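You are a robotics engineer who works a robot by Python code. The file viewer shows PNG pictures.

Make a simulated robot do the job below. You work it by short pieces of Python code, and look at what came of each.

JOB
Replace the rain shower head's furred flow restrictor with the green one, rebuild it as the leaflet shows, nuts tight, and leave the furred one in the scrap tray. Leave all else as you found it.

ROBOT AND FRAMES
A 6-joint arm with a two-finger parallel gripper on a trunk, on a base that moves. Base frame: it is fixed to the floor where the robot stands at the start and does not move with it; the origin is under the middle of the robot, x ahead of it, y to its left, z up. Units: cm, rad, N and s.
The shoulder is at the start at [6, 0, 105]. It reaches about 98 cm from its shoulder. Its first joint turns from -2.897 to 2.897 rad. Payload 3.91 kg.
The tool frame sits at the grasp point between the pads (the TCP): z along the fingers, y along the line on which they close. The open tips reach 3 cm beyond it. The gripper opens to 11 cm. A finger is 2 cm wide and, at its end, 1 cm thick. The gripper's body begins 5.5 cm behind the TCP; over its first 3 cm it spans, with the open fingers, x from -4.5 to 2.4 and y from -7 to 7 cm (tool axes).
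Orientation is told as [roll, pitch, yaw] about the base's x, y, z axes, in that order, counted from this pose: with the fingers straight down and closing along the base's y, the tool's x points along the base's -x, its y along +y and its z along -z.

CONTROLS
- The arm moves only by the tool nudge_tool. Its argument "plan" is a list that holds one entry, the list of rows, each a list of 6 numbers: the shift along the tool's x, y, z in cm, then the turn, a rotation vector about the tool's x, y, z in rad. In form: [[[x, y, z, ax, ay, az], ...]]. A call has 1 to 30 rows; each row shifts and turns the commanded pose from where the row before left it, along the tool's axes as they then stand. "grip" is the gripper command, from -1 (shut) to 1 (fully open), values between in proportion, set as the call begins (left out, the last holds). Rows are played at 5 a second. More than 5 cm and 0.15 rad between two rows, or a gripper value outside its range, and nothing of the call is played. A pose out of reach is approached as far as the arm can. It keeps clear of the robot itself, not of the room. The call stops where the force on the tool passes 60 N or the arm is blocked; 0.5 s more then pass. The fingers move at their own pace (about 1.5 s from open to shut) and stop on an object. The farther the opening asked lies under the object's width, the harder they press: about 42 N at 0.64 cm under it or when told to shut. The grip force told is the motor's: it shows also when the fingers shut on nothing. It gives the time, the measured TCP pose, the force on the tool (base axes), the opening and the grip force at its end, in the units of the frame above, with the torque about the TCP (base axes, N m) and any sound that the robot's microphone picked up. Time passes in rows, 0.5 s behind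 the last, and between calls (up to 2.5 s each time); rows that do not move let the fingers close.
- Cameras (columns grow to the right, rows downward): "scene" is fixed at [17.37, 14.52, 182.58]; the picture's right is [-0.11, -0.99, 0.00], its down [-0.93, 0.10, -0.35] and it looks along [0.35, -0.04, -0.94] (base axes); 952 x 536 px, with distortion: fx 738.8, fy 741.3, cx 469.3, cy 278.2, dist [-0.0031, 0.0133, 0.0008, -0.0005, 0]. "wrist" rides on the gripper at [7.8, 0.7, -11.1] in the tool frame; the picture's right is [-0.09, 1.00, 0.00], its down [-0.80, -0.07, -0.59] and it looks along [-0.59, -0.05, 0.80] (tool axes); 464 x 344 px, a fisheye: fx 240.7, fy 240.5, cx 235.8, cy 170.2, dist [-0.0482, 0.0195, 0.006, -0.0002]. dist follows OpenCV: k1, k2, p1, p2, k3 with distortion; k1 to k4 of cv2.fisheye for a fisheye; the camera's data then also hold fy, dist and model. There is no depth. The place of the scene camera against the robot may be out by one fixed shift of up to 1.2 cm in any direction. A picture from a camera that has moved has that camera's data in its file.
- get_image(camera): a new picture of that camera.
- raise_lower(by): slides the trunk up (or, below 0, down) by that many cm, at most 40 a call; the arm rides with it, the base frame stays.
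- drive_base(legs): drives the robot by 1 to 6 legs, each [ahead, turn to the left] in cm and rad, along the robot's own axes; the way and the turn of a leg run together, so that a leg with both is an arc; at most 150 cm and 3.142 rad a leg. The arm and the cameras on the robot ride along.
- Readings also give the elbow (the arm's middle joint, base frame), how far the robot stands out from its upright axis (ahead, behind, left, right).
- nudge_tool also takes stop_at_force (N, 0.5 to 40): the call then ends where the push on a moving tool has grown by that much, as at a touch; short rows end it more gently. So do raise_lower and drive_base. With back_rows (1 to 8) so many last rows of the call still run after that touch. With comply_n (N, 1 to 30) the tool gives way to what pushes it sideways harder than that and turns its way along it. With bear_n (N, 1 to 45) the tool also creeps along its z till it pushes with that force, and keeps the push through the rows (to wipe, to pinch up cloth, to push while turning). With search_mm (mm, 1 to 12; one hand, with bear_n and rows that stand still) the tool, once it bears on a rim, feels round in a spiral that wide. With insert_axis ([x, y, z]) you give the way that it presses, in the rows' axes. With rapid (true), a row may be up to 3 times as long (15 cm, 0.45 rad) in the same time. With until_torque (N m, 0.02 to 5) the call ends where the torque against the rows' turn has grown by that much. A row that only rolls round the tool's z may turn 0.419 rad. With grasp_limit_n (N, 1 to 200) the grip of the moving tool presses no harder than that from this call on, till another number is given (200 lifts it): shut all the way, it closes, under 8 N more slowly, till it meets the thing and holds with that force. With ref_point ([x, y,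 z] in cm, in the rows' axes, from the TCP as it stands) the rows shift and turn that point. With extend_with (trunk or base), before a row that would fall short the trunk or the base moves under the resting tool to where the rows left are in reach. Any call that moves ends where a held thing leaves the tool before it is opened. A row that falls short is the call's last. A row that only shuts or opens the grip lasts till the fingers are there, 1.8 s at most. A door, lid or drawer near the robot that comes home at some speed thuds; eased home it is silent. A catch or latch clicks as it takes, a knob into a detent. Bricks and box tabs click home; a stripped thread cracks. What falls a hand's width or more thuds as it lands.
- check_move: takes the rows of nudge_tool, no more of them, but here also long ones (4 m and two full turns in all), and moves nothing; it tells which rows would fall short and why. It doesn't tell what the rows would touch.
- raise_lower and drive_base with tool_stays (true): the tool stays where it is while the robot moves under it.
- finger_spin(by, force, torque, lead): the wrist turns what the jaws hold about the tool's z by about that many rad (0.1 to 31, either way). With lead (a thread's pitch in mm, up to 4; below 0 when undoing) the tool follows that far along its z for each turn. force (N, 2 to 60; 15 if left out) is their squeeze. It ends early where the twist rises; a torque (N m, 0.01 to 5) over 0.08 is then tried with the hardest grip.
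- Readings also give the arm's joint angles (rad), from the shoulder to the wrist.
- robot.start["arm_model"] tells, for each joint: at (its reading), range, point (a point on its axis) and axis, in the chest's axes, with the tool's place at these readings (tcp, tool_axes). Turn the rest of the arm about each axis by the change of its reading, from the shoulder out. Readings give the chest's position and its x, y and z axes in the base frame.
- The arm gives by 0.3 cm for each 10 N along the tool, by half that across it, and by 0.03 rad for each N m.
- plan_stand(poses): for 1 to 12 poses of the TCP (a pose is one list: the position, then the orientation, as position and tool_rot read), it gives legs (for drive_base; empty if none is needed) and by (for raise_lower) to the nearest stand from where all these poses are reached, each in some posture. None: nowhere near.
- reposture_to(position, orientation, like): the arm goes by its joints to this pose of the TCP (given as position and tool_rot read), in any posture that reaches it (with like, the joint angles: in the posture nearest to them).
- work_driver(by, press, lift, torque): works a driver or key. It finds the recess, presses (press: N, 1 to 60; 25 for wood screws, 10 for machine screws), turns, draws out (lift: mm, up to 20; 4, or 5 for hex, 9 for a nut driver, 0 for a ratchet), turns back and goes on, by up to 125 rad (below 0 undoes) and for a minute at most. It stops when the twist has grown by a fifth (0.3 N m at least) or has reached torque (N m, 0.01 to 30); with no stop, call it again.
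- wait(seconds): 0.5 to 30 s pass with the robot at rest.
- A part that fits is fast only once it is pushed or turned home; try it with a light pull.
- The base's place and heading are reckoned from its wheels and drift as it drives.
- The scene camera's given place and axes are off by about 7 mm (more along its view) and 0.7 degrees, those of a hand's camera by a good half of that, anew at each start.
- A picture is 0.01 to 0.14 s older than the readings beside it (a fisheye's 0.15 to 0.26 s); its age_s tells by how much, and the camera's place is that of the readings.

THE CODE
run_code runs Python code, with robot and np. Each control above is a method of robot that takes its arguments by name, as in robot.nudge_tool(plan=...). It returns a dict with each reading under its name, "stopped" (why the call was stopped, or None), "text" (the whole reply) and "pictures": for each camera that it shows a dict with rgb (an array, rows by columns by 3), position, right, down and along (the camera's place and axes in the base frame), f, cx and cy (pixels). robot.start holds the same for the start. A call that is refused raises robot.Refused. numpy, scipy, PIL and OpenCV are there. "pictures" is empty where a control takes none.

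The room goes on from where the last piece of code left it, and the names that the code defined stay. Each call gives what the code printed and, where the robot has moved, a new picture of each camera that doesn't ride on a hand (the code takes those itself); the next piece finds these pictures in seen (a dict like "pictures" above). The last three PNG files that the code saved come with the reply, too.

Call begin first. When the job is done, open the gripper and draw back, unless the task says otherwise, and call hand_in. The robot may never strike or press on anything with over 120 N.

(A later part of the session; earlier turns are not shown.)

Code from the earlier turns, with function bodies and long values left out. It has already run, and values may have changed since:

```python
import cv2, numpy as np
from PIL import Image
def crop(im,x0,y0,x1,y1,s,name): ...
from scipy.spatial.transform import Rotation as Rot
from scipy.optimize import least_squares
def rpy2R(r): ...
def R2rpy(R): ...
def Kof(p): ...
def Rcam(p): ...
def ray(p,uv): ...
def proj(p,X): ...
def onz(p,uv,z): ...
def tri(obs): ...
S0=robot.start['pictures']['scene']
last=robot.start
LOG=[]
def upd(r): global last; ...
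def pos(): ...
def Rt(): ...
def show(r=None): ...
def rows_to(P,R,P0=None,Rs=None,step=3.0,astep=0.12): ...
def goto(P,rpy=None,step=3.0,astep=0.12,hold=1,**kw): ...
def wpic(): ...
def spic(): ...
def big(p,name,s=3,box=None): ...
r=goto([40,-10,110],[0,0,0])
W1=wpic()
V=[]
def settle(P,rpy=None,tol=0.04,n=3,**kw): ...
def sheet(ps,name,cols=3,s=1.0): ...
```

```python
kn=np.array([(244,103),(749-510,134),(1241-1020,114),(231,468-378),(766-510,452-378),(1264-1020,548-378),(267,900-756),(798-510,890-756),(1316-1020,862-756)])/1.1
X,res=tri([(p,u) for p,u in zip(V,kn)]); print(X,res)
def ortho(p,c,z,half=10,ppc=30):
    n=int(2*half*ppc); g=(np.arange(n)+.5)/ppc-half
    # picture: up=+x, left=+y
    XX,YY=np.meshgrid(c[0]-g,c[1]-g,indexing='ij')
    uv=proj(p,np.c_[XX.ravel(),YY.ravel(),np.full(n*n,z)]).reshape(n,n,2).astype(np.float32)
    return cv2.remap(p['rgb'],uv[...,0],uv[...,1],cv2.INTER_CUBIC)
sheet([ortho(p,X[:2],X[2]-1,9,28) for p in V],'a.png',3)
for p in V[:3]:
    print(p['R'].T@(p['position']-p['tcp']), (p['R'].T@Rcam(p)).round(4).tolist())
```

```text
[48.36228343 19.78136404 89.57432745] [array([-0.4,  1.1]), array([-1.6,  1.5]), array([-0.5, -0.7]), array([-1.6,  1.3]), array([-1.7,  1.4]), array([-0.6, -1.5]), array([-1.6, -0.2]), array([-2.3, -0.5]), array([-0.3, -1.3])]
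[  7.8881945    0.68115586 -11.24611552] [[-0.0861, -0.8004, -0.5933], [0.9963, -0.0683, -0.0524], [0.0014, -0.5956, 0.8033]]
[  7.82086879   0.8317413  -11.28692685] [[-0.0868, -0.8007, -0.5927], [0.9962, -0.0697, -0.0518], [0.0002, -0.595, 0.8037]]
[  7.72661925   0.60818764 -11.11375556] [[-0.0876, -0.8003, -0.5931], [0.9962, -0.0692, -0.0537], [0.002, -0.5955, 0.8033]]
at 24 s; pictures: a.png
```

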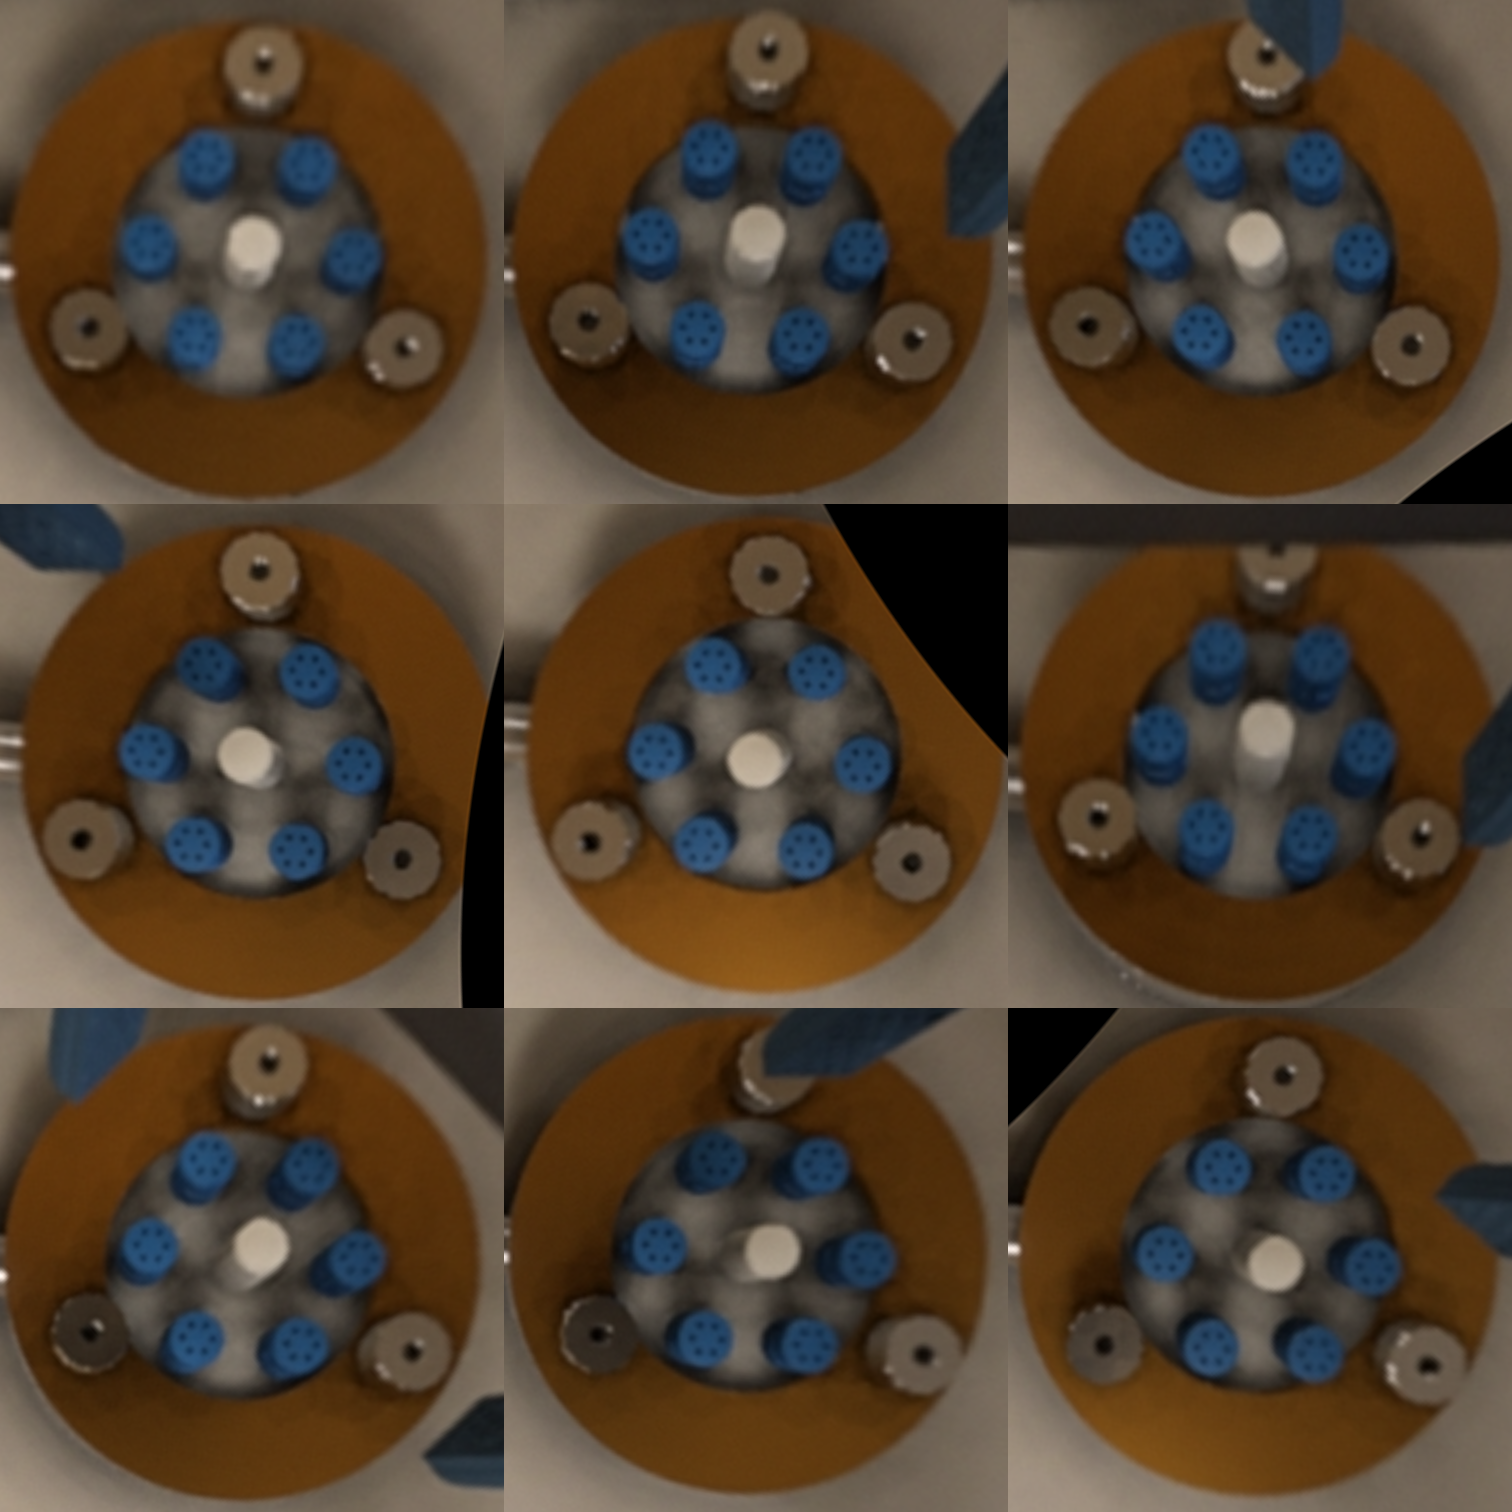

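```python
from scipy import ndimage as ndi
def orthoXY(c,half,ppc,rc): return np.array([c[0]+half-(rc[0]+.5)/ppc, c[1]+half-(rc[1]+.5)/ppc])
C0=X[:2].copy()
def find_nozzle(p,c,z,rd=0.52,search=0.5):
    ppc=50;half=1.8
    o=ortho(p,c,z,half,ppc).astype(np.float32)[...,2]
    g=ndi.gaussian_laplace(o,0.11*ppc)
    best=None
    n=o.shape[0]; s=int(search*ppc); cc=n//2
    for a0 in np.radians(np.arange(0,60,4)):
        acc=[]
        for k in range(6):
            dr=rd*ppc*np.cos(a0+k*np.pi/3); dc=rd*ppc*np.sin(a0+k*np.pi/3)
            acc.append(ndi.shift(g,(-dr,-dc),order=1)[cc-s:cc+s,cc-s:cc+s])
        A=np.sort(np.array(acc),0)[:5].mean(0)
        i=np.unravel_index(A.argmax(),A.shape)
        if best is None or A[i]>best[0]: best=(A[i],orthoXY(c,half,ppc,(i[0]+cc-s,i[1]+cc-s)),np.degrees(a0))
    return best
ang=np.radians(-4+np.array([30,90,150,210,270,330]))
NZ=[C0+3.55*np.array([np.cos(a),np.sin(a)]) for a in ang]
obs=[]
for i,p in enumerate(V):
    out=[]
    for j,c in enumerate(NZ):
        sc,xy,a=find_nozzle(p,c,89.6)
        out.append((round(float(sc),2),(xy-c).round(2).tolist(),round(a)))
        obs.append((i,j,proj(p,[*xy,89.6])[0],sc))
    print(i,out)
```

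```text
0 [(0.12, [-0.25, 0.11], 24), (0.12, [-0.25, 0.09], 28), (0.19, [-0.23, 0.05], 24), (0.14, [-0.21, 0.07], 28), (0.11, [-0.19, 0.11], 28), (0.07, [-0.21, 0.11], 28)]
1 [(0.26, [-0.09, 0.17], 28), (0.35, [-0.13, 0.15], 28), (0.42, [-0.11, 0.13], 28), (0.41, [-0.07, 0.11], 28), (0.29, [-0.05, 0.11], 28), (0.24, [-0.05, 0.15], 28)]
2 [(0.31, [-0.17, 0.01], 28), (0.32, [-0.19, -0.01], 28), (0.47, [-0.17, -0.05], 28), (0.48, [-0.15, -0.05], 28), (0.39, [-0.11, -0.03], 28), (0.29, [-0.13, -0.01], 28)]
3 [(0.31, [-0.21, -0.15], 28), (0.36, [-0.21, -0.19], 28), (0.45, [-0.19, -0.21], 28), (0.51, [-0.19, -0.19], 28), (0.49, [-0.17, -0.17], 28), (0.44, [-0.21, -0.15], 28)]
4 [(0.48, [-0.01, -0.25], 28), (0.41, [-0.01, -0.29], 28), (0.41, [0.01, -0.29], 28), (0.46, [0.01, -0.29], 28), (0.49, [0.03, -0.27], 28), (0.47, [0.01, -0.27], 24)]
5 [(0.1, [-0.07, 0.01], 28), (0.21, [-0.07, -0.03], 28), (0.27, [-0.07, -0.05], 28), (0.26, [-0.05, -0.05], 28), (0.18, [-0.03, -0.03], 28), (0.1, [-0.01, -0.03], 24)]
6 [(0.34, [-0.07, 0.29], 28), (0.4, [-0.07, 0.25], 28), (0.46, [-0.05, 0.23], 28), (0.36, [-0.01, 0.25], 28), (0.23, [-0.01, 0.27], 28), (0.2, [-0.03, 0.29], 28)]
7 [(0.26, [0.19, 0.19], 28), (0.43, [0.17, 0.17], 28), (0.41, [0.17, 0.15], 28), (0.27, [0.19, 0.15], 28), (0.2, [0.21, 0.17], 28), (0.27, [0.23, 0.19], 28)]
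8 [(0.43, [0.11, 0.03], 28), (0.42, [0.07, 0.01], 28), (0.35, [0.07, -0.01], 28), (0.24, [0.09, -0.03], 28), (0.25, [0.13, -0.03], 28), (0.34, [0.13, 0.01], 28)]
at 24 s; pictures: none, as the robot has not moved
```

```python
Rc_t=np.mean([p['R'].T@Rcam(p) for p in V],0); u,s,vt=np.linalg.svd(Rc_t); Rc_t=u@vt
pc_t=np.mean([p['R'].T@(p['position']-p['tcp']) for p in V],0); print(pc_t)
def corr(p,par,wt=0.0,dp=(0,0,0),dr=(0,0,0)):
    q=dict(p); Rc=Rcam(p); Rtool=Rc@Rc_t.T
    pos_=(1-wt)*p['position']+wt*(p['tcp']+p['R']@pc_t)
    q['position']=pos_+Rtool@par[:3]+np.array(dp)
    Rn=Rot.from_rotvec(dr).as_matrix()@Rc@Rot.from_rotvec(par[3:6]).as_matrix()
    q['right'],q['down'],q['along']=Rn.T
    return q
def ba(wt):
    def f(x):
        P=x[6:24].reshape(6,3); Q=[corr(p,x[:6],wt) for p in V]
        r=[proj(Q[i],P[j])[0]-uv for i,j,uv,sc in obs]
        return np.r_[np.ravel(r),x[:3]/0.4*0.5,x[3:6]/0.008*0.5]
    x0=np.r_[np.zeros(6),np.ravel([[*c,89.6] for c in NZ])]
    s=least_squares(f,x0); return s
for wt in (0,0.5,1):
    s=ba(wt); print(wt,np.sqrt(np.mean(s.fun[:-6]**2)),s.x[:6].round(4),s.x[6:].reshape(6,3).mean(0).round(2))
    print(s.fun[:-6].reshape(9,6,2).mean(1).round(2).tolist())
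```

```text
[  7.8020702    0.69964432 -11.1893043 ]
0 0.44229309041774323 [-0.3283 -0.4918 -0.4548  0.0011  0.0195 -0.0143] [48.35 19.87 90.55]
[[-0.11, 0.07], [-0.16, -0.59], [0.34, -0.39], [-0.43, 0.13], [-0.17, 0.55], [0.5, -0.12], [-0.16, 0.71], [-0.45, 0.36], [0.69, -0.71]]
0.5 0.4368368860020698 [-0.2799 -0.2531 -0.2561  0.0023  0.0047  0.0008] [48.3  19.8  90.12]
[[-0.15, -0.0], [0.27, -0.73], [0.04, -0.25], [0.06, -0.05], [-0.73, 0.59], [0.12, -0.09], [-0.06, 0.56], [-0.47, 0.4], [0.91, -0.43]]
1 0.5726057718140776 [-0.2112 -0.0041 -0.0706  0.0031 -0.0102  0.0156] [48.26 19.72 89.64]
[[-0.19, -0.04], [0.66, -0.88], [-0.24, -0.08], [0.53, -0.24], [-1.27, 0.64], [-0.26, -0.11], [0.07, 0.43], [-0.5, 0.43], [1.14, -0.15]]
at 24 s; pictures: none, as the robot has not moved
```

```python
def est():
    p=wpic(); return 0.5*(pos()+p['position']-Rt()@pc_t),p
goto([46,22,104],[0,0,0],hold=0); goto([40,-14,98],[0,0,0],hold=2,grip=-0.5); show()
Wa=wpic()
goto([40,-14,91],[0,0,0],hold=2); show()
r=upd(robot.nudge_tool(plan=[[[0,0,0.25,0,0,0]]*24],stop_at_force=3)); show(); print(r['text'])
e,Wb=est(); print(e)
big(Wb,'a.png')
```

```text
pos [39.91, -14.05, 97.67] rot [0.002, 0.0, 0.0] F [0.3, 0.3, -0.2] T [0.01, -0.02, 0.0] w 2.73 ff 0.0 stop None t 31.3
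pos [39.93, -14.08, 91.3] rot [0.002, 0.0, 0.0] F [-1.0, 0.2, 0.3] T [0.0, -0.03, 0.02] w 2.73 ff 0.1 stop None t 32.3
pos [40.25, -13.94, 88.85] rot [0.0, 0.0, 0.0] F [1.7, -0.1, 1.3] T [-0.04, -0.01, 0.04] w 2.73 ff 0.0 stop stopped in row 12: the force on the tool changed by as much as was asked; the commanded pose now lies on the row's line, as far along as the tool got t 35.2
clock: 35.2
position: [40.25, -13.94, 88.85]
tool_rot: [0.0, 0.0, 0.0]
wrist_force: [1.7, -0.1, 1.3]
torque: [-0.04, -0.01, 0.04]
width: 2.73
finger_force: 0.0
joint angles: [0.387, 0.358, 0.0, 2.34, 0.005, 0.443, -0.391]
elbow: [22.25, -6.41, 140.93]
joints allow a turn about the tool's z of: [3.316, -2.618]
trunk travel left (down, up): [-47.5, 13.5]
robot x, y, heading: [0.15, 0.17, -0.002]
stands out: [45.8, 26.0, 26.3, 26.3]
chest position: [0.0, 0.04, 104.95]
chest axes: [[1.0, 0.0, -0.0001], [0.0, 1.0, 0.0], [0.0001, 0.0, 1.0]]
stopped in row 12: the force on the tool changed by as much as was asked; the commanded pose now lies on the row's line, as far along as the tool got
[ 40.2010351  -13.95982216  88.80034785]
at 35 s; pictures: scene, a.png
```

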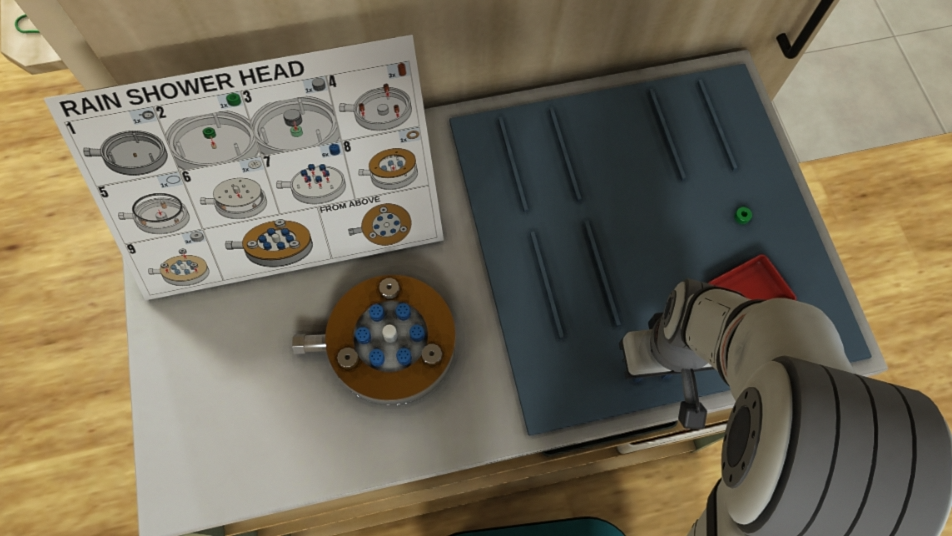

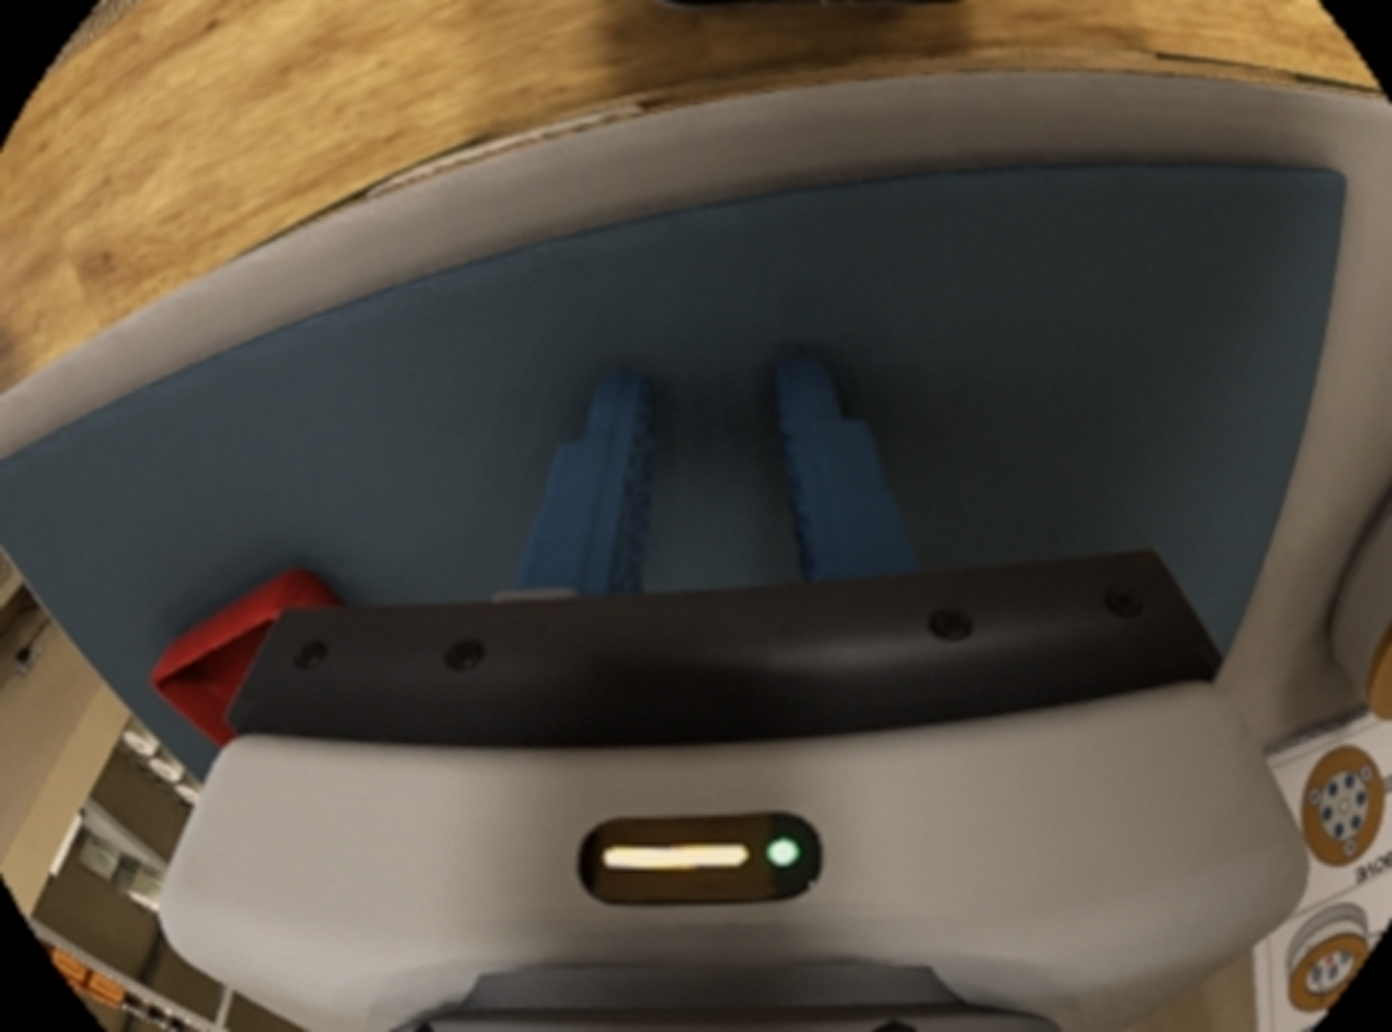

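```python
ZMAT=88.8
CP=np.array([40.1,-14.0,88.8]); CR=rpy2R([0,0,0])
def toR(rpy): return CR.copy() if rpy is None else (np.array(rpy) if np.ndim(rpy)==2 else rpy2R(rpy))
def mv(P=None,rpy=None,step=3.0,astep=0.12,hold=1,quiet=False,**kw):
    global CP,CR
    R=toR(rpy); P=CP.copy() if P is None else np.array(P,float)
    rows=rows_to(P,R,CP,CR,step,astep)+[[0.]*6]*hold
    P0=CP.copy()
    while rows:
        r=upd(robot.nudge_tool(plan=[rows[:30]],**kw)); rows=rows[30:]
        if r['stopped']: break
    if r['stopped']:
        if not quiet: print('STOP',r['stopped'])
        d=P-P0; L=np.linalg.norm(d)
        if L>1e-6 and np.allclose(R,CR,atol=1e-3):
            d/=L; CP=P0+d*np.dot(est()[0]-P0,d)
        else: CP=est()[0]; CR=Rt()
    else: CP=P; CR=R
    return r
def st(tag=''):
    e,p=est(); r=last
    print(tag,'cmd',CP.round(2),'err',(e-CP).round(2),'rot',r['tool_rot'],'F',r.get('mean force',r['wrist_force']),'T',r['torque'],'w',r['width'],'ff',r['finger_force'], r.get('sound',''))
    p['cmd']=CP.copy(); p['cmdR']=CR.copy()
    return p
mv([40.1,-14,92],hold=2); st()
mv([40.1,-14,96],hold=2,grip=1); st()
mv([48,0,98],[0,0,1.57],hold=2); st()
Rside=Rot.from_rotvec([0.75,0,0]).as_matrix()@rpy2R([0,0,1.57]); print(Rside[:,2], Rside@pc_t)
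print(robot.check_move(plan=[rows_to([48,4,94],Rside,CP,CR)])['text'])
```

```text
cmd [ 40.1 -14.   92. ] err [ 0.   -0.   -0.02] rot [0.002, 0.0, 0.0] F [-0.4, -0.01, 0.2] T [0.01, -0.02, -0.03] w 2.73 ff 0.0 
 cmd [ 40.1 -14.   96. ] err [-0.09  0.02 -0.09] rot [0.0, -0.002, 0.0] F [0.19, 0.11, 0.46] T [-0.01, -0.02, -0.02] w 10.95 ff 0.4 
 cmd [48.  0. 98.] err [ 0.02 -0.1   0.07] rot [0.001, 0.001, 1.566] F [0.11, 0.27, -0.3] T [0.01, -0.04, 0.02] w 10.95 ff 0.1 
[ 0.          0.68163876 -0.73168887] [ -0.70585709 -13.33534196   2.86927741]
every row is in reach
at 41 s; pictures: scene
```

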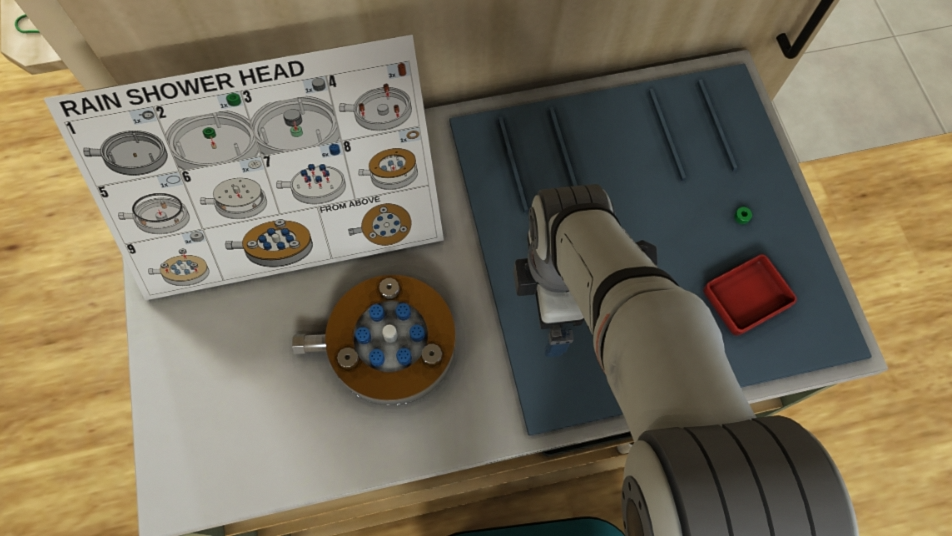

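```python
Rside=Rot.from_rotvec([0.85,0,0]).as_matrix()@rpy2R([0,0,1.57])
mv([48,5,97],Rside,hold=1)
mv([48.3,6,93],Rside,hold=3); Ws=st()
big(Ws,'a.png',3); big(Ws,'b.png',7,(130,90,340,210))
```

```text
cmd [48.3  6.  93. ] err [-0.18  0.19 -0.  ] rot [-0.002, -0.854, 1.565] F [-0.03, 0.41, -0.55] T [0.02, 0.01, 0.02] w 10.95 ff 0.2
at 44 s; pictures: scene, a.png, b.png
```

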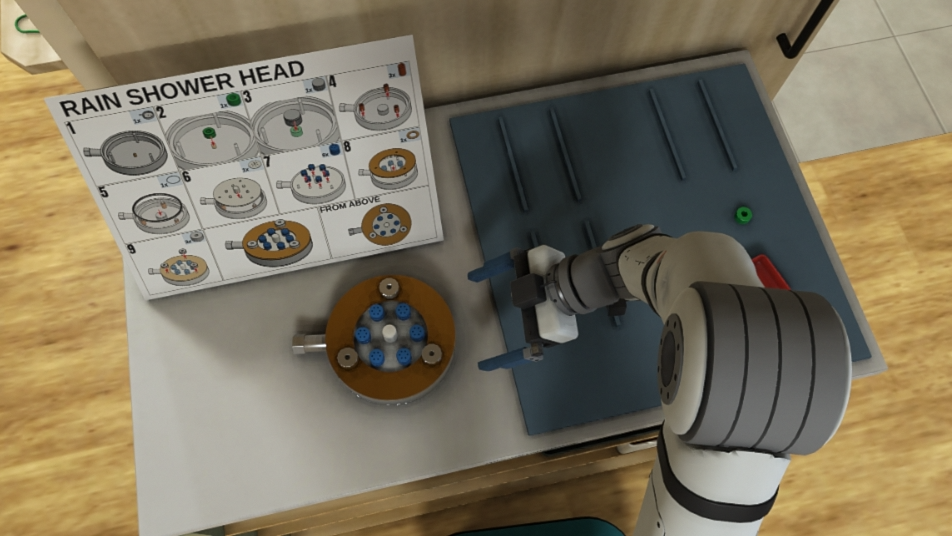

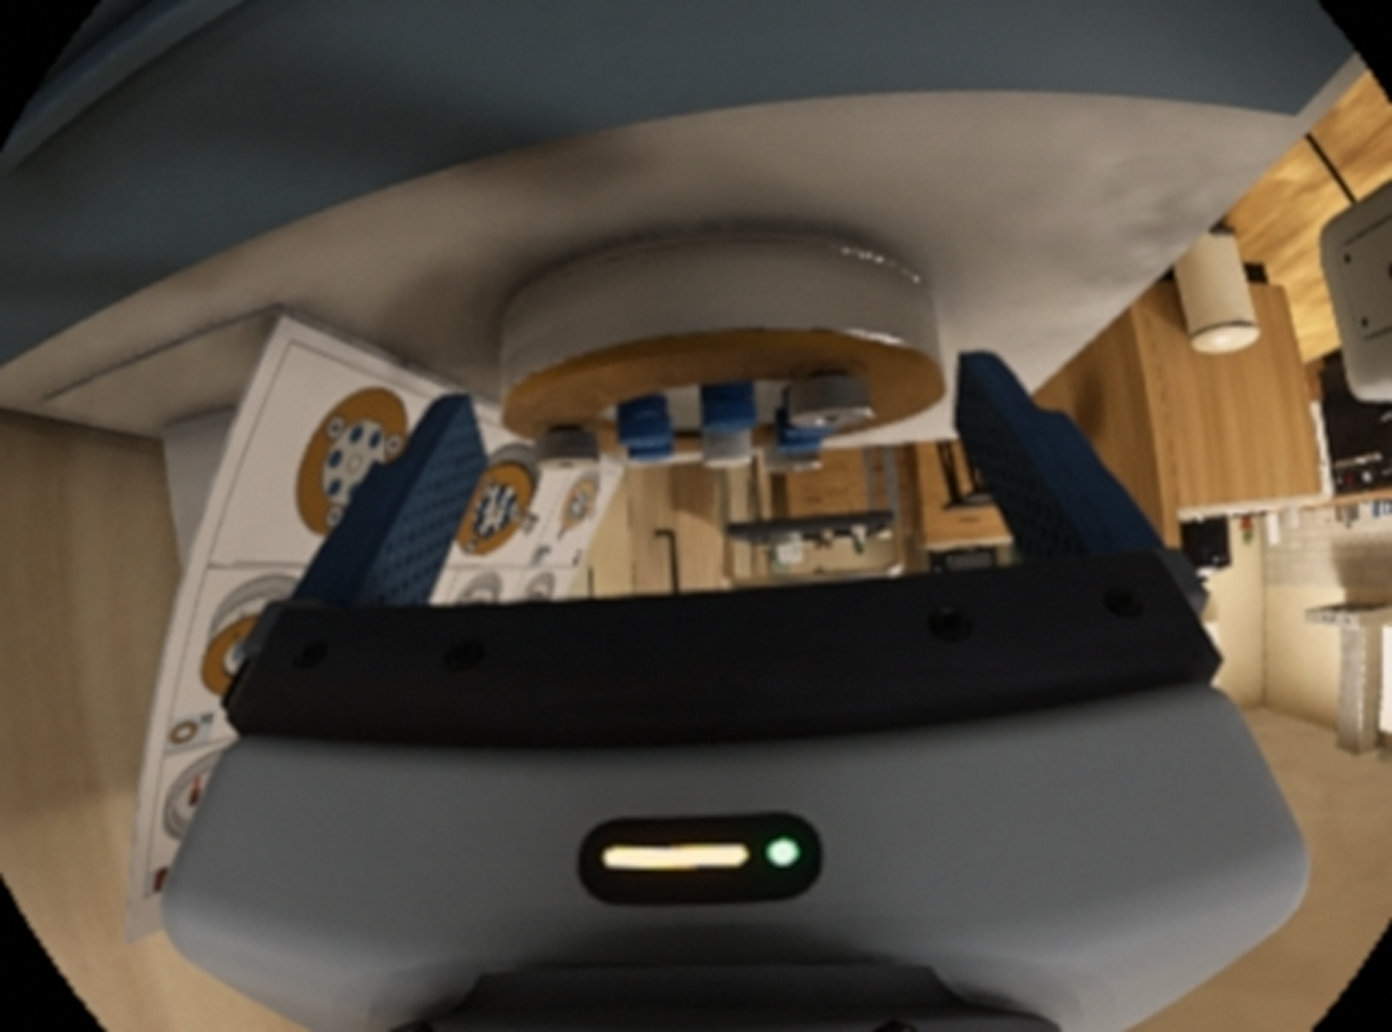

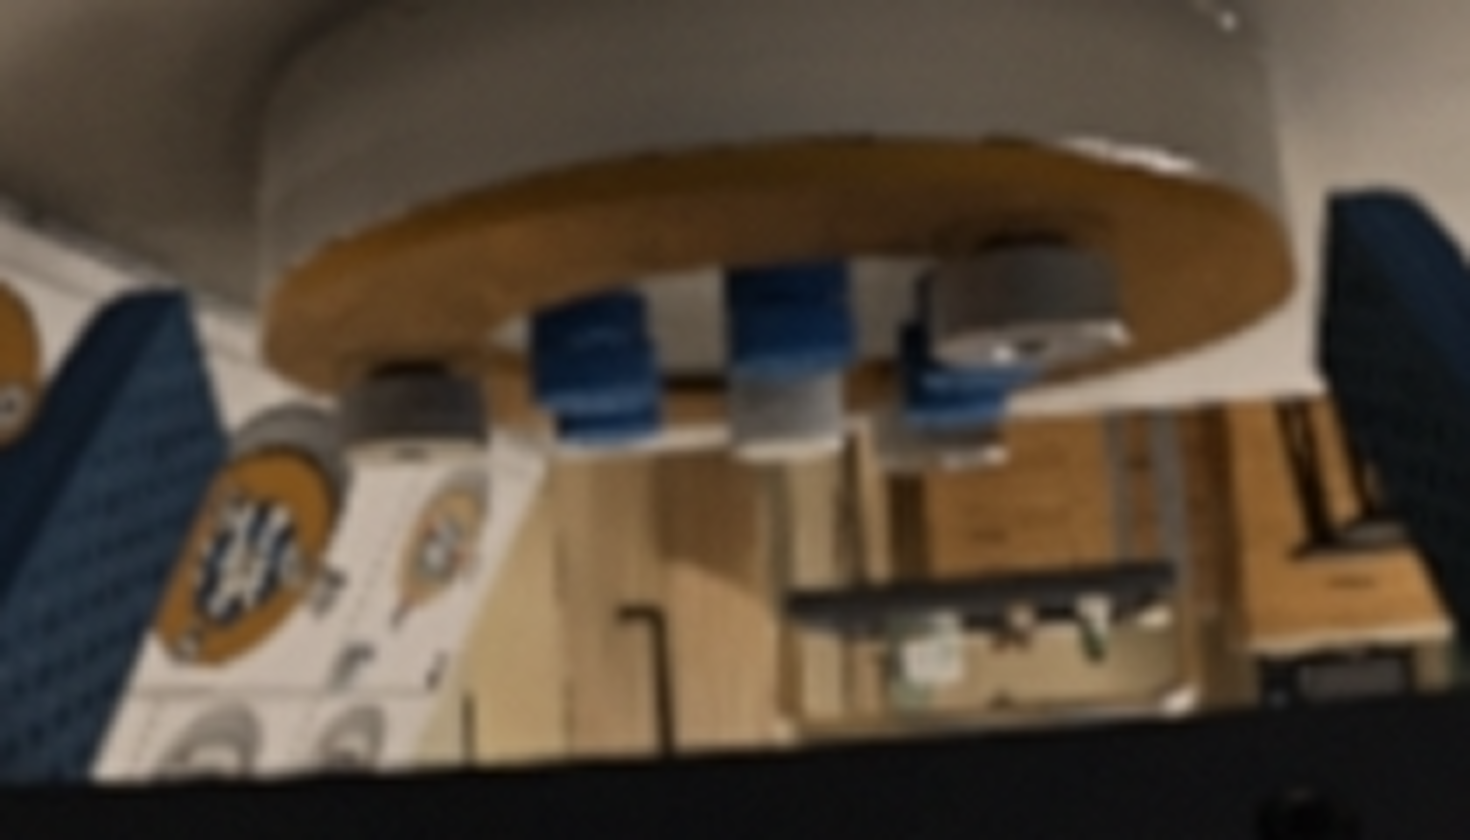

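```python
mv([48,4,102],Rside,hold=0)
mv([48,5,108],[0,0,0],hold=0)
Rl=Rot.from_rotvec([0,0,0.107]).as_matrix()@Rot.from_rotvec([0,-0.6,0]).as_matrix()@rpy2R([0,0,0]); print(Rl[:,2],Rl@pc_t)
Lv=[]
mv([55,26,111],Rl,hold=1)
mv([62,26,111],Rl,hold=3); Lv.append(st())
mv([60.5,40,111],Rl,hold=3); Lv.append(st())
mv([56,40,102],Rl,hold=3); Lv.append(st())
mv([57.5,26,102],Rl,hold=3); Lv.append(st())
sheet([np.rot90(p['rgb'][:215],2) for p in Lv[:2]],'a.png',1,3.2)
sheet([np.rot90(p['rgb'][:215],2) for p in Lv[2:]],'b.png',1,3.2)
```

```text
[ 0.56141326  0.06030153 -0.82533561] [-12.75904262  -0.66678303   4.82955113]
 cmd [ 62.  26. 111.] err [ 0.06 -0.24  0.09] rot [0.003, -0.603, 0.101] F [0.35, -0.39, -0.26] T [-0.01, -0.02, -0.02] w 10.95 ff 0.0 
 cmd [ 60.5  40.  111. ] err [ 0.06 -0.04  0.27] rot [0.004, -0.606, 0.101] F [0.02, 0.62, -0.17] T [0.01, 0.0, 0.0] w 10.95 ff 0.0 
 cmd [ 56.  40. 102.] err [ 0.01 -0.07  0.19] rot [0.004, -0.606, 0.101] F [-0.08, 0.07, -0.18] T [-0.02, -0.02, -0.03] w 10.95 ff 0.0 
 cmd [ 57.5  26.  102. ] err [-0.06  0.07  0.1 ] rot [0.004, -0.606, 0.101] F [0.03, -0.2, 0.05] T [-0.02, -0.02, 0.01] w 10.95 ff 0.1
at 57 s; pictures: scene, a.png, b.png
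```

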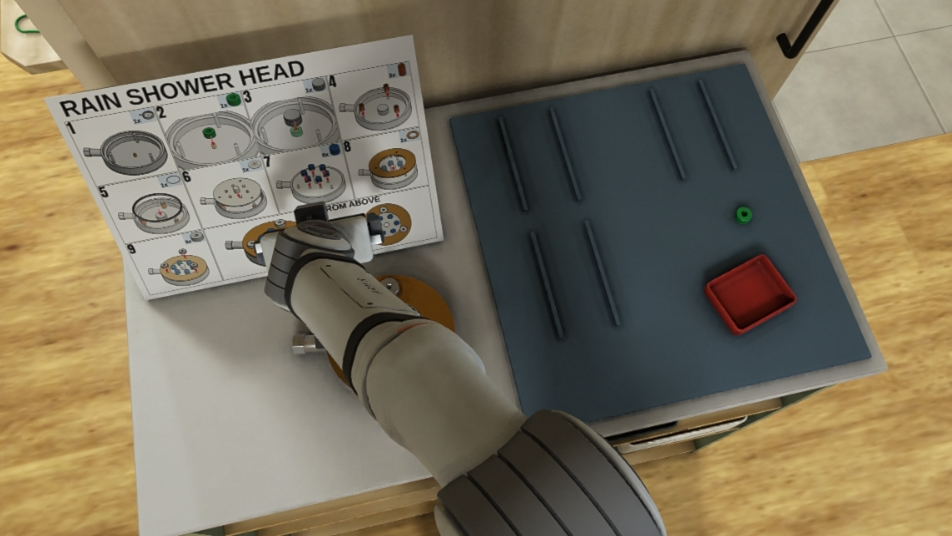

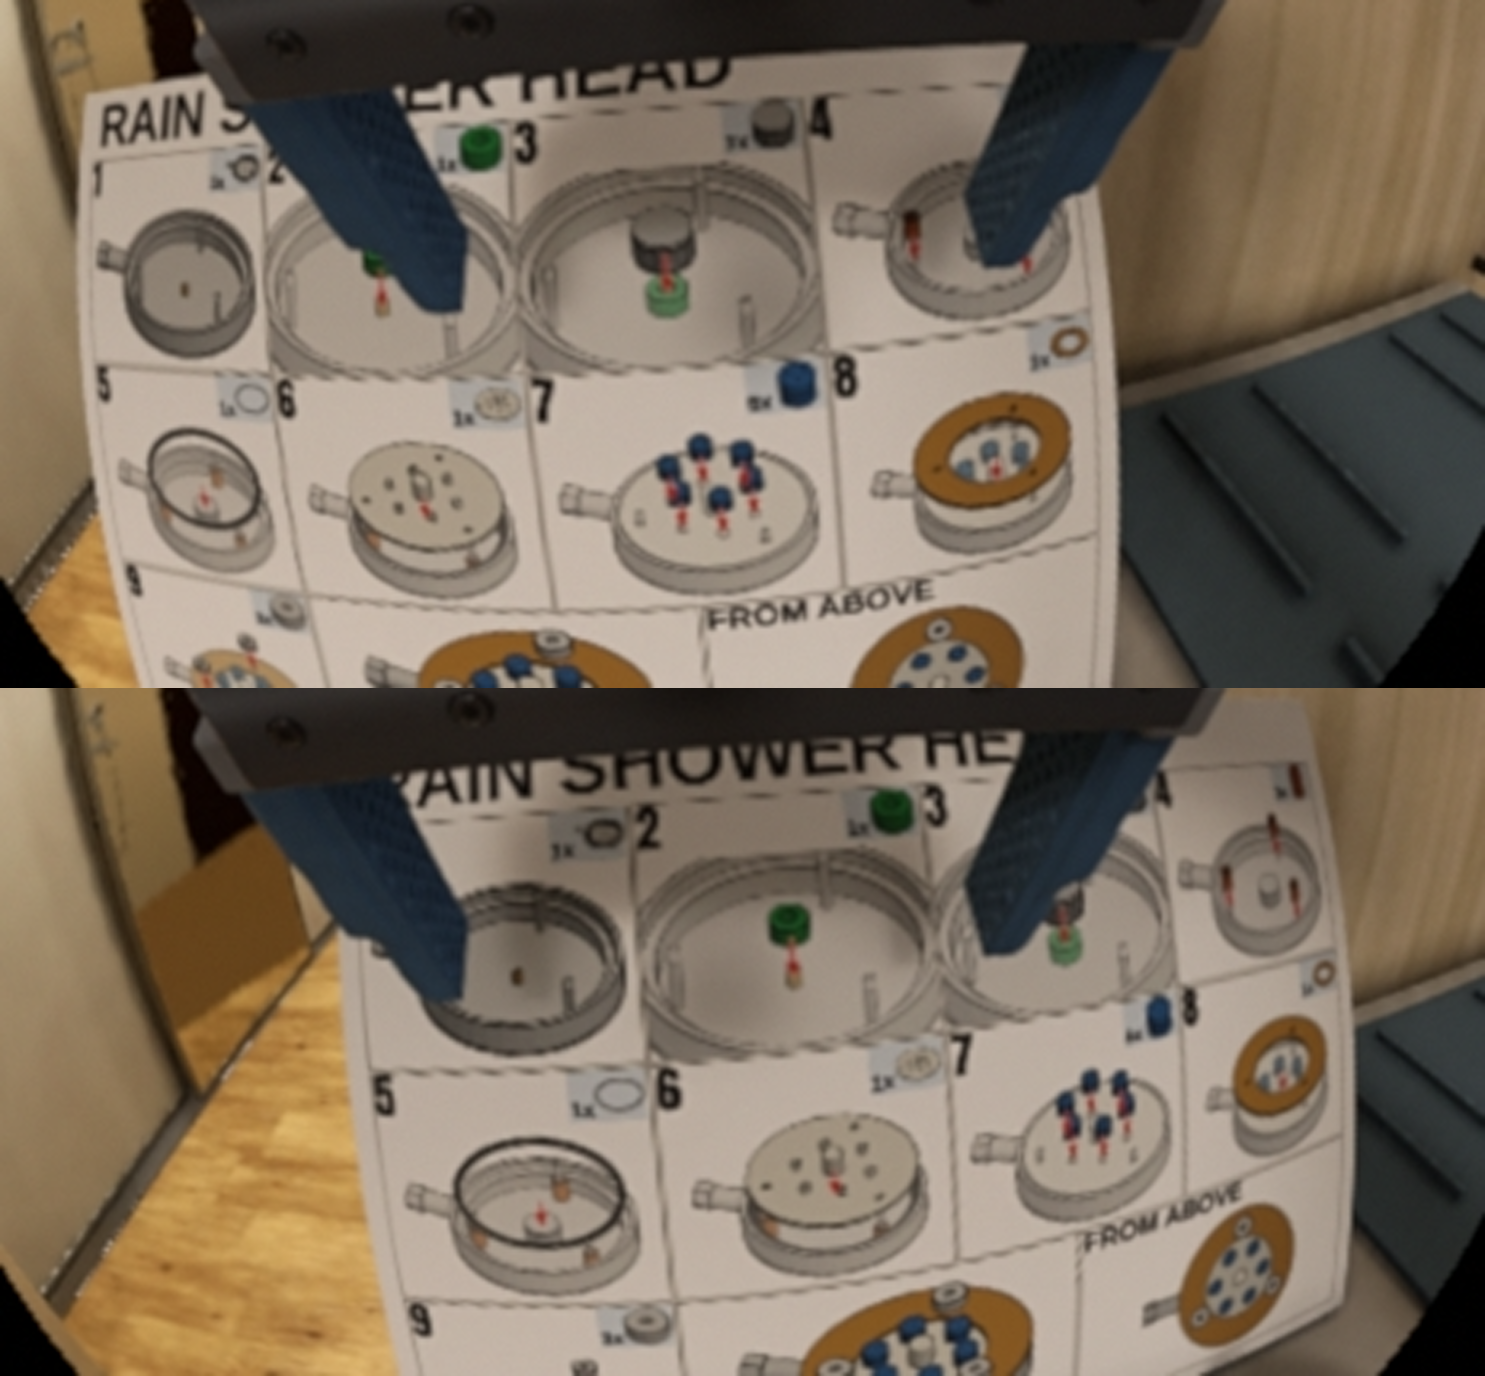

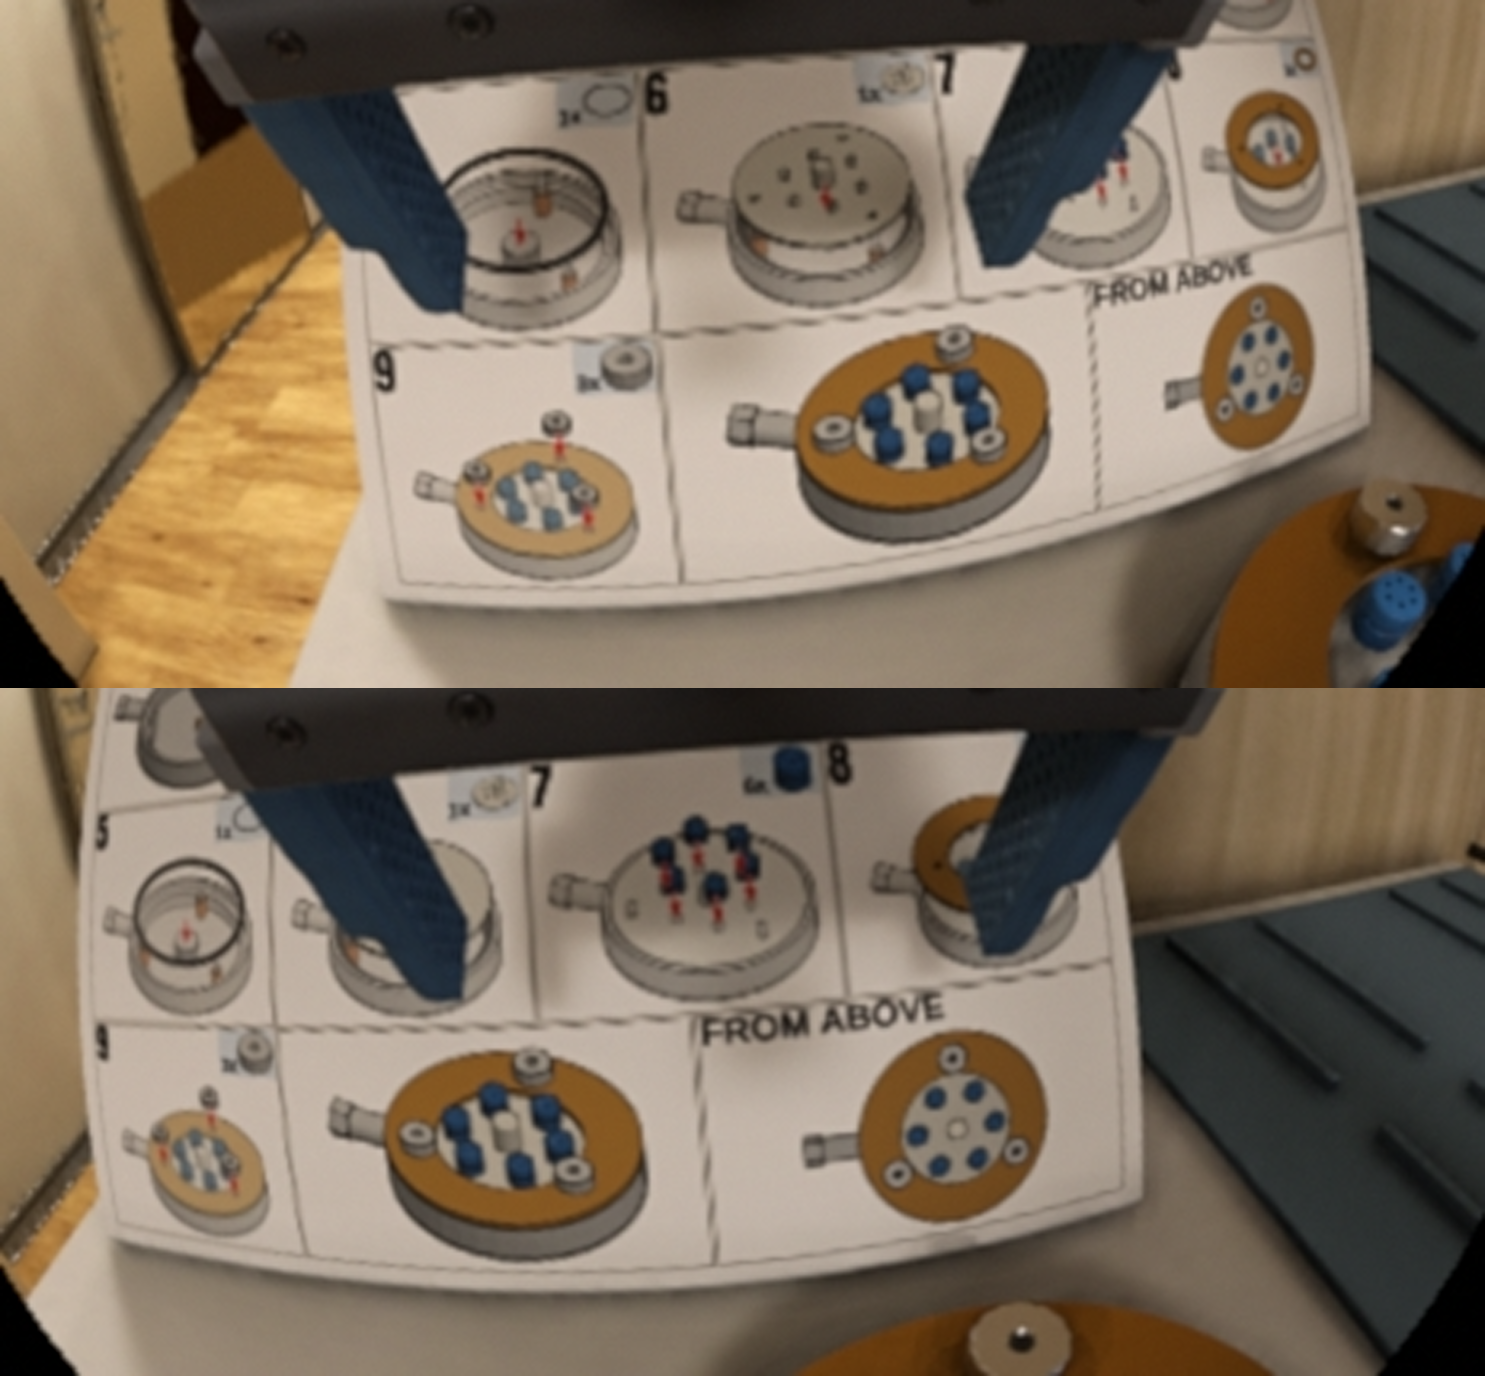

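```python
def touch(dist=2.0,f=2.5,step=0.1,d=(0,0,-1),**kw):
    r=mv(CP+np.array(d)*dist,step=step,hold=0,quiet=True,stop_at_force=f,**kw)
    e,p=est(); print('touch',bool(r['stopped']),e.round(2),'F',r['wrist_force'],'T',r['torque'],'w',r['width']); return e
mv([46,22,104],Rl,hold=0)
mv([41.6,20.2,98],[0,0,0],hold=1,grip=-0.9)
mv([41.6,20.2,93.6],hold=2); Wc=st()
zr=touch(2.5)
mv([41.6,20.2,96],hold=0)
C=np.array([48.3,19.8]); A0=np.radians(-4)
NUT=[C+6.45*np.array([np.cos(A0+k*2*np.pi/3),np.sin(A0+k*2*np.pi/3)]) for k in range(3)]; print(NUT)
mv([*NUT[2],96],hold=0); mv([*NUT[2],94.6],hold=2); zn=touch(2.5)
mv([*NUT[2],96.5],hold=0); mv([*C,96.5],hold=0); mv([*C,95.0],hold=2); zk=touch(2.5); Wk=wpic()
mv([*C,97],hold=1)
big(Wk,'a.png')
```

```text
cmd [41.6 20.2 93.6] err [0.04 0.2  0.07] rot [0.0, -0.001, 0.001] F [0.04, 0.12, -0.31] T [0.02, 0.03, -0.05] w 0.48 ff 0.0 
touch True [41.63 20.32 91.85] F [-0.2, -0.6, -0.1] T [0.01, 0.04, 0.02] w 0.48
[array([54.73428812, 19.35007074]), array([45.4725061, 25.5972216]), array([44.69320577, 14.45270766])]
touch True [44.73 14.59 93.33] F [0.2, -0.5, 0.9] T [-0.01, 0.02, 0.0] w 0.48
touch True [48.34 19.89 93.81] F [-1.1, -0.2, 1.7] T [0.01, -0.01, 0.02] w 0.48
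at 79 s; pictures: scene, a.png
```

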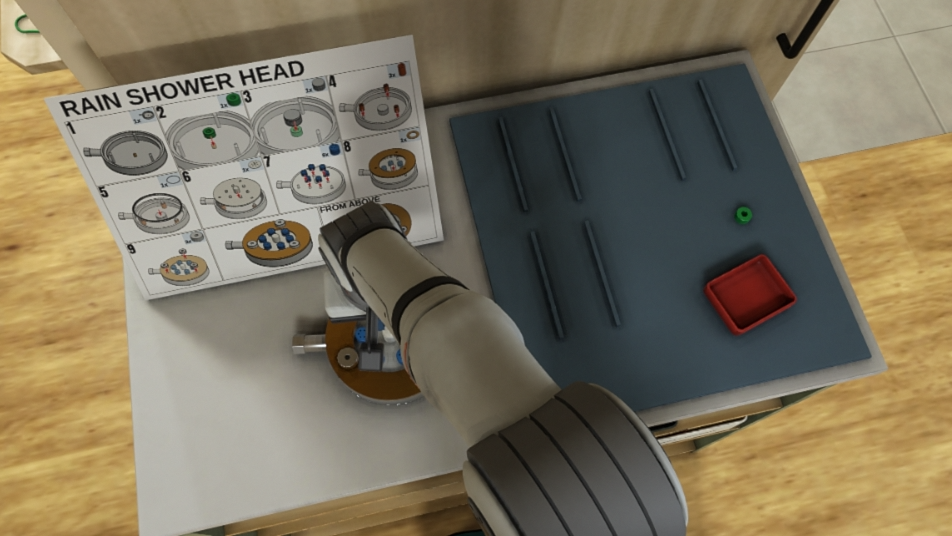

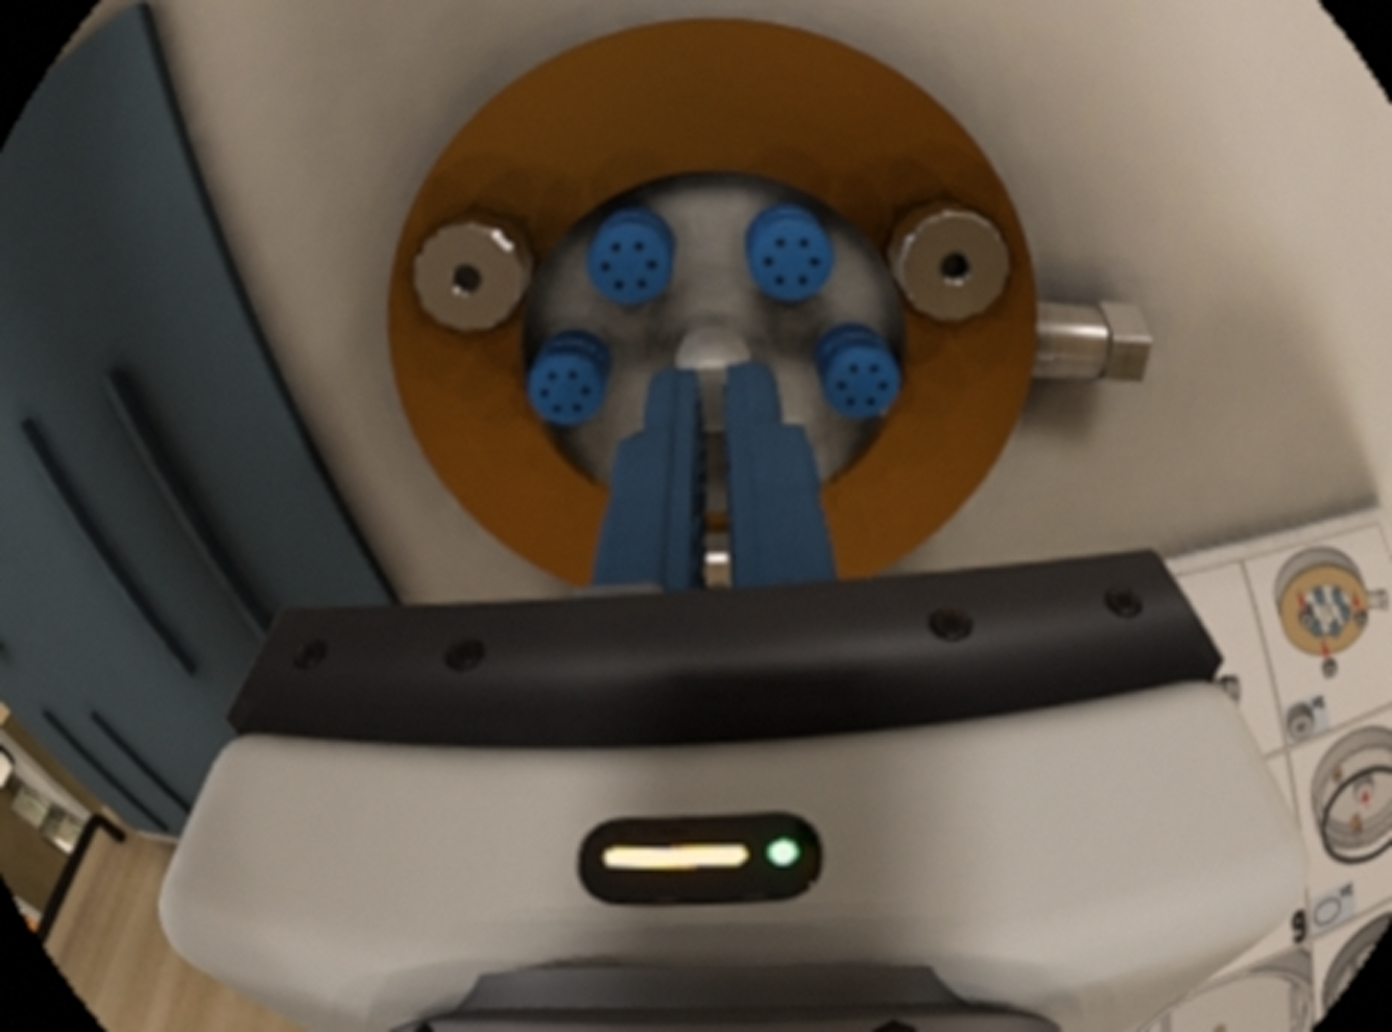

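```python
V2=[]
mv([*C,97],grip=1,hold=1)
for P,y in [([*C,96],0),([*C,96],1.0),([*C,96],2.1),([*C,96],3.1),([C[0]-3,C[1],96],1.57),([C[0],C[1]+3,96],-0.5),([*C,96],-1.05),([*C,96],-2.1)]:
    # turn through zero side only
    cy=R2rpy(CR)[2]
    if abs(y-cy)>2.5: mv(P,[0,0,(y+cy)/2],hold=0)
    mv(P,[0,0,y],hold=3,astep=0.14); V2.append(st())
mv([*C,97],[0,0,0],hold=2,astep=0.14); V2.append(st())
sheet(V2,'a.png',3,1.1)
```

```text
cmd [48.3 19.8 96. ] err [ 0.02  0.08 -0.03] rot [0.0, -0.001, 0.001] F [0.11, -0.04, -0.29] T [0.02, -0.03, -0.02] w 10.96 ff 0.1 
 cmd [48.3 19.8 96. ] err [0.   0.07 0.01] rot [0.002, -0.001, 0.993] F [0.07, -0.07, 0.28] T [-0.01, 0.0, 0.03] w 10.96 ff 0.0 
 cmd [48.3 19.8 96. ] err [0.05 0.03 0.11] rot [-0.003, -0.001, 2.096] F [0.21, -0.07, -0.16] T [-0.04, -0.02, -0.01] w 10.96 ff 0.1 
 cmd [48.3 19.8 96. ] err [ 0.06  0.04 -0.03] rot [-0.002, 0.002, 3.096] F [0.07, -0.1, -0.08] T [-0.03, -0.02, 0.01] w 10.96 ff 0.1 
 cmd [45.3 19.8 96. ] err [ 0.09  0.02 -0.06] rot [-0.003, -0.002, 1.568] F [-0.06, -0.13, 0.46] T [-0.01, -0.02, 0.05] w 10.96 ff 0.1 
 cmd [48.3 22.8 96. ] err [-0.02 -0.    0.08] rot [0.002, -0.001, -0.508] F [0.36, -0.26, -0.05] T [-0.02, 0.03, -0.01] w 10.96 ff 0.0 
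 cmd [48.3 19.8 96. ] err [ 0.02  0.05 -0.02] rot [0.002, 0.0, -1.06] F [0.04, -0.15, -0.01] T [0.01, 0.03, 0.01] w 10.96 ff 0.0 
 cmd [48.3 19.8 96. ] err [ 0.12  0.03 -0.1 ] rot [-0.001, 0.0, -2.102] F [-0.25, -0.12, 0.15] T [0.01, -0.01, 0.0] w 10.96 ff 0.2 
 cmd [48.3 19.8 97. ] err [ 0.07  0.02 -0.02] rot [0.002, -0.002, -0.002] F [0.2, 0.11, 0.17] T [-0.02, 0.01, 0.03] w 10.96 ff 0.1
at 103 s; pictures: scene, a.png
```

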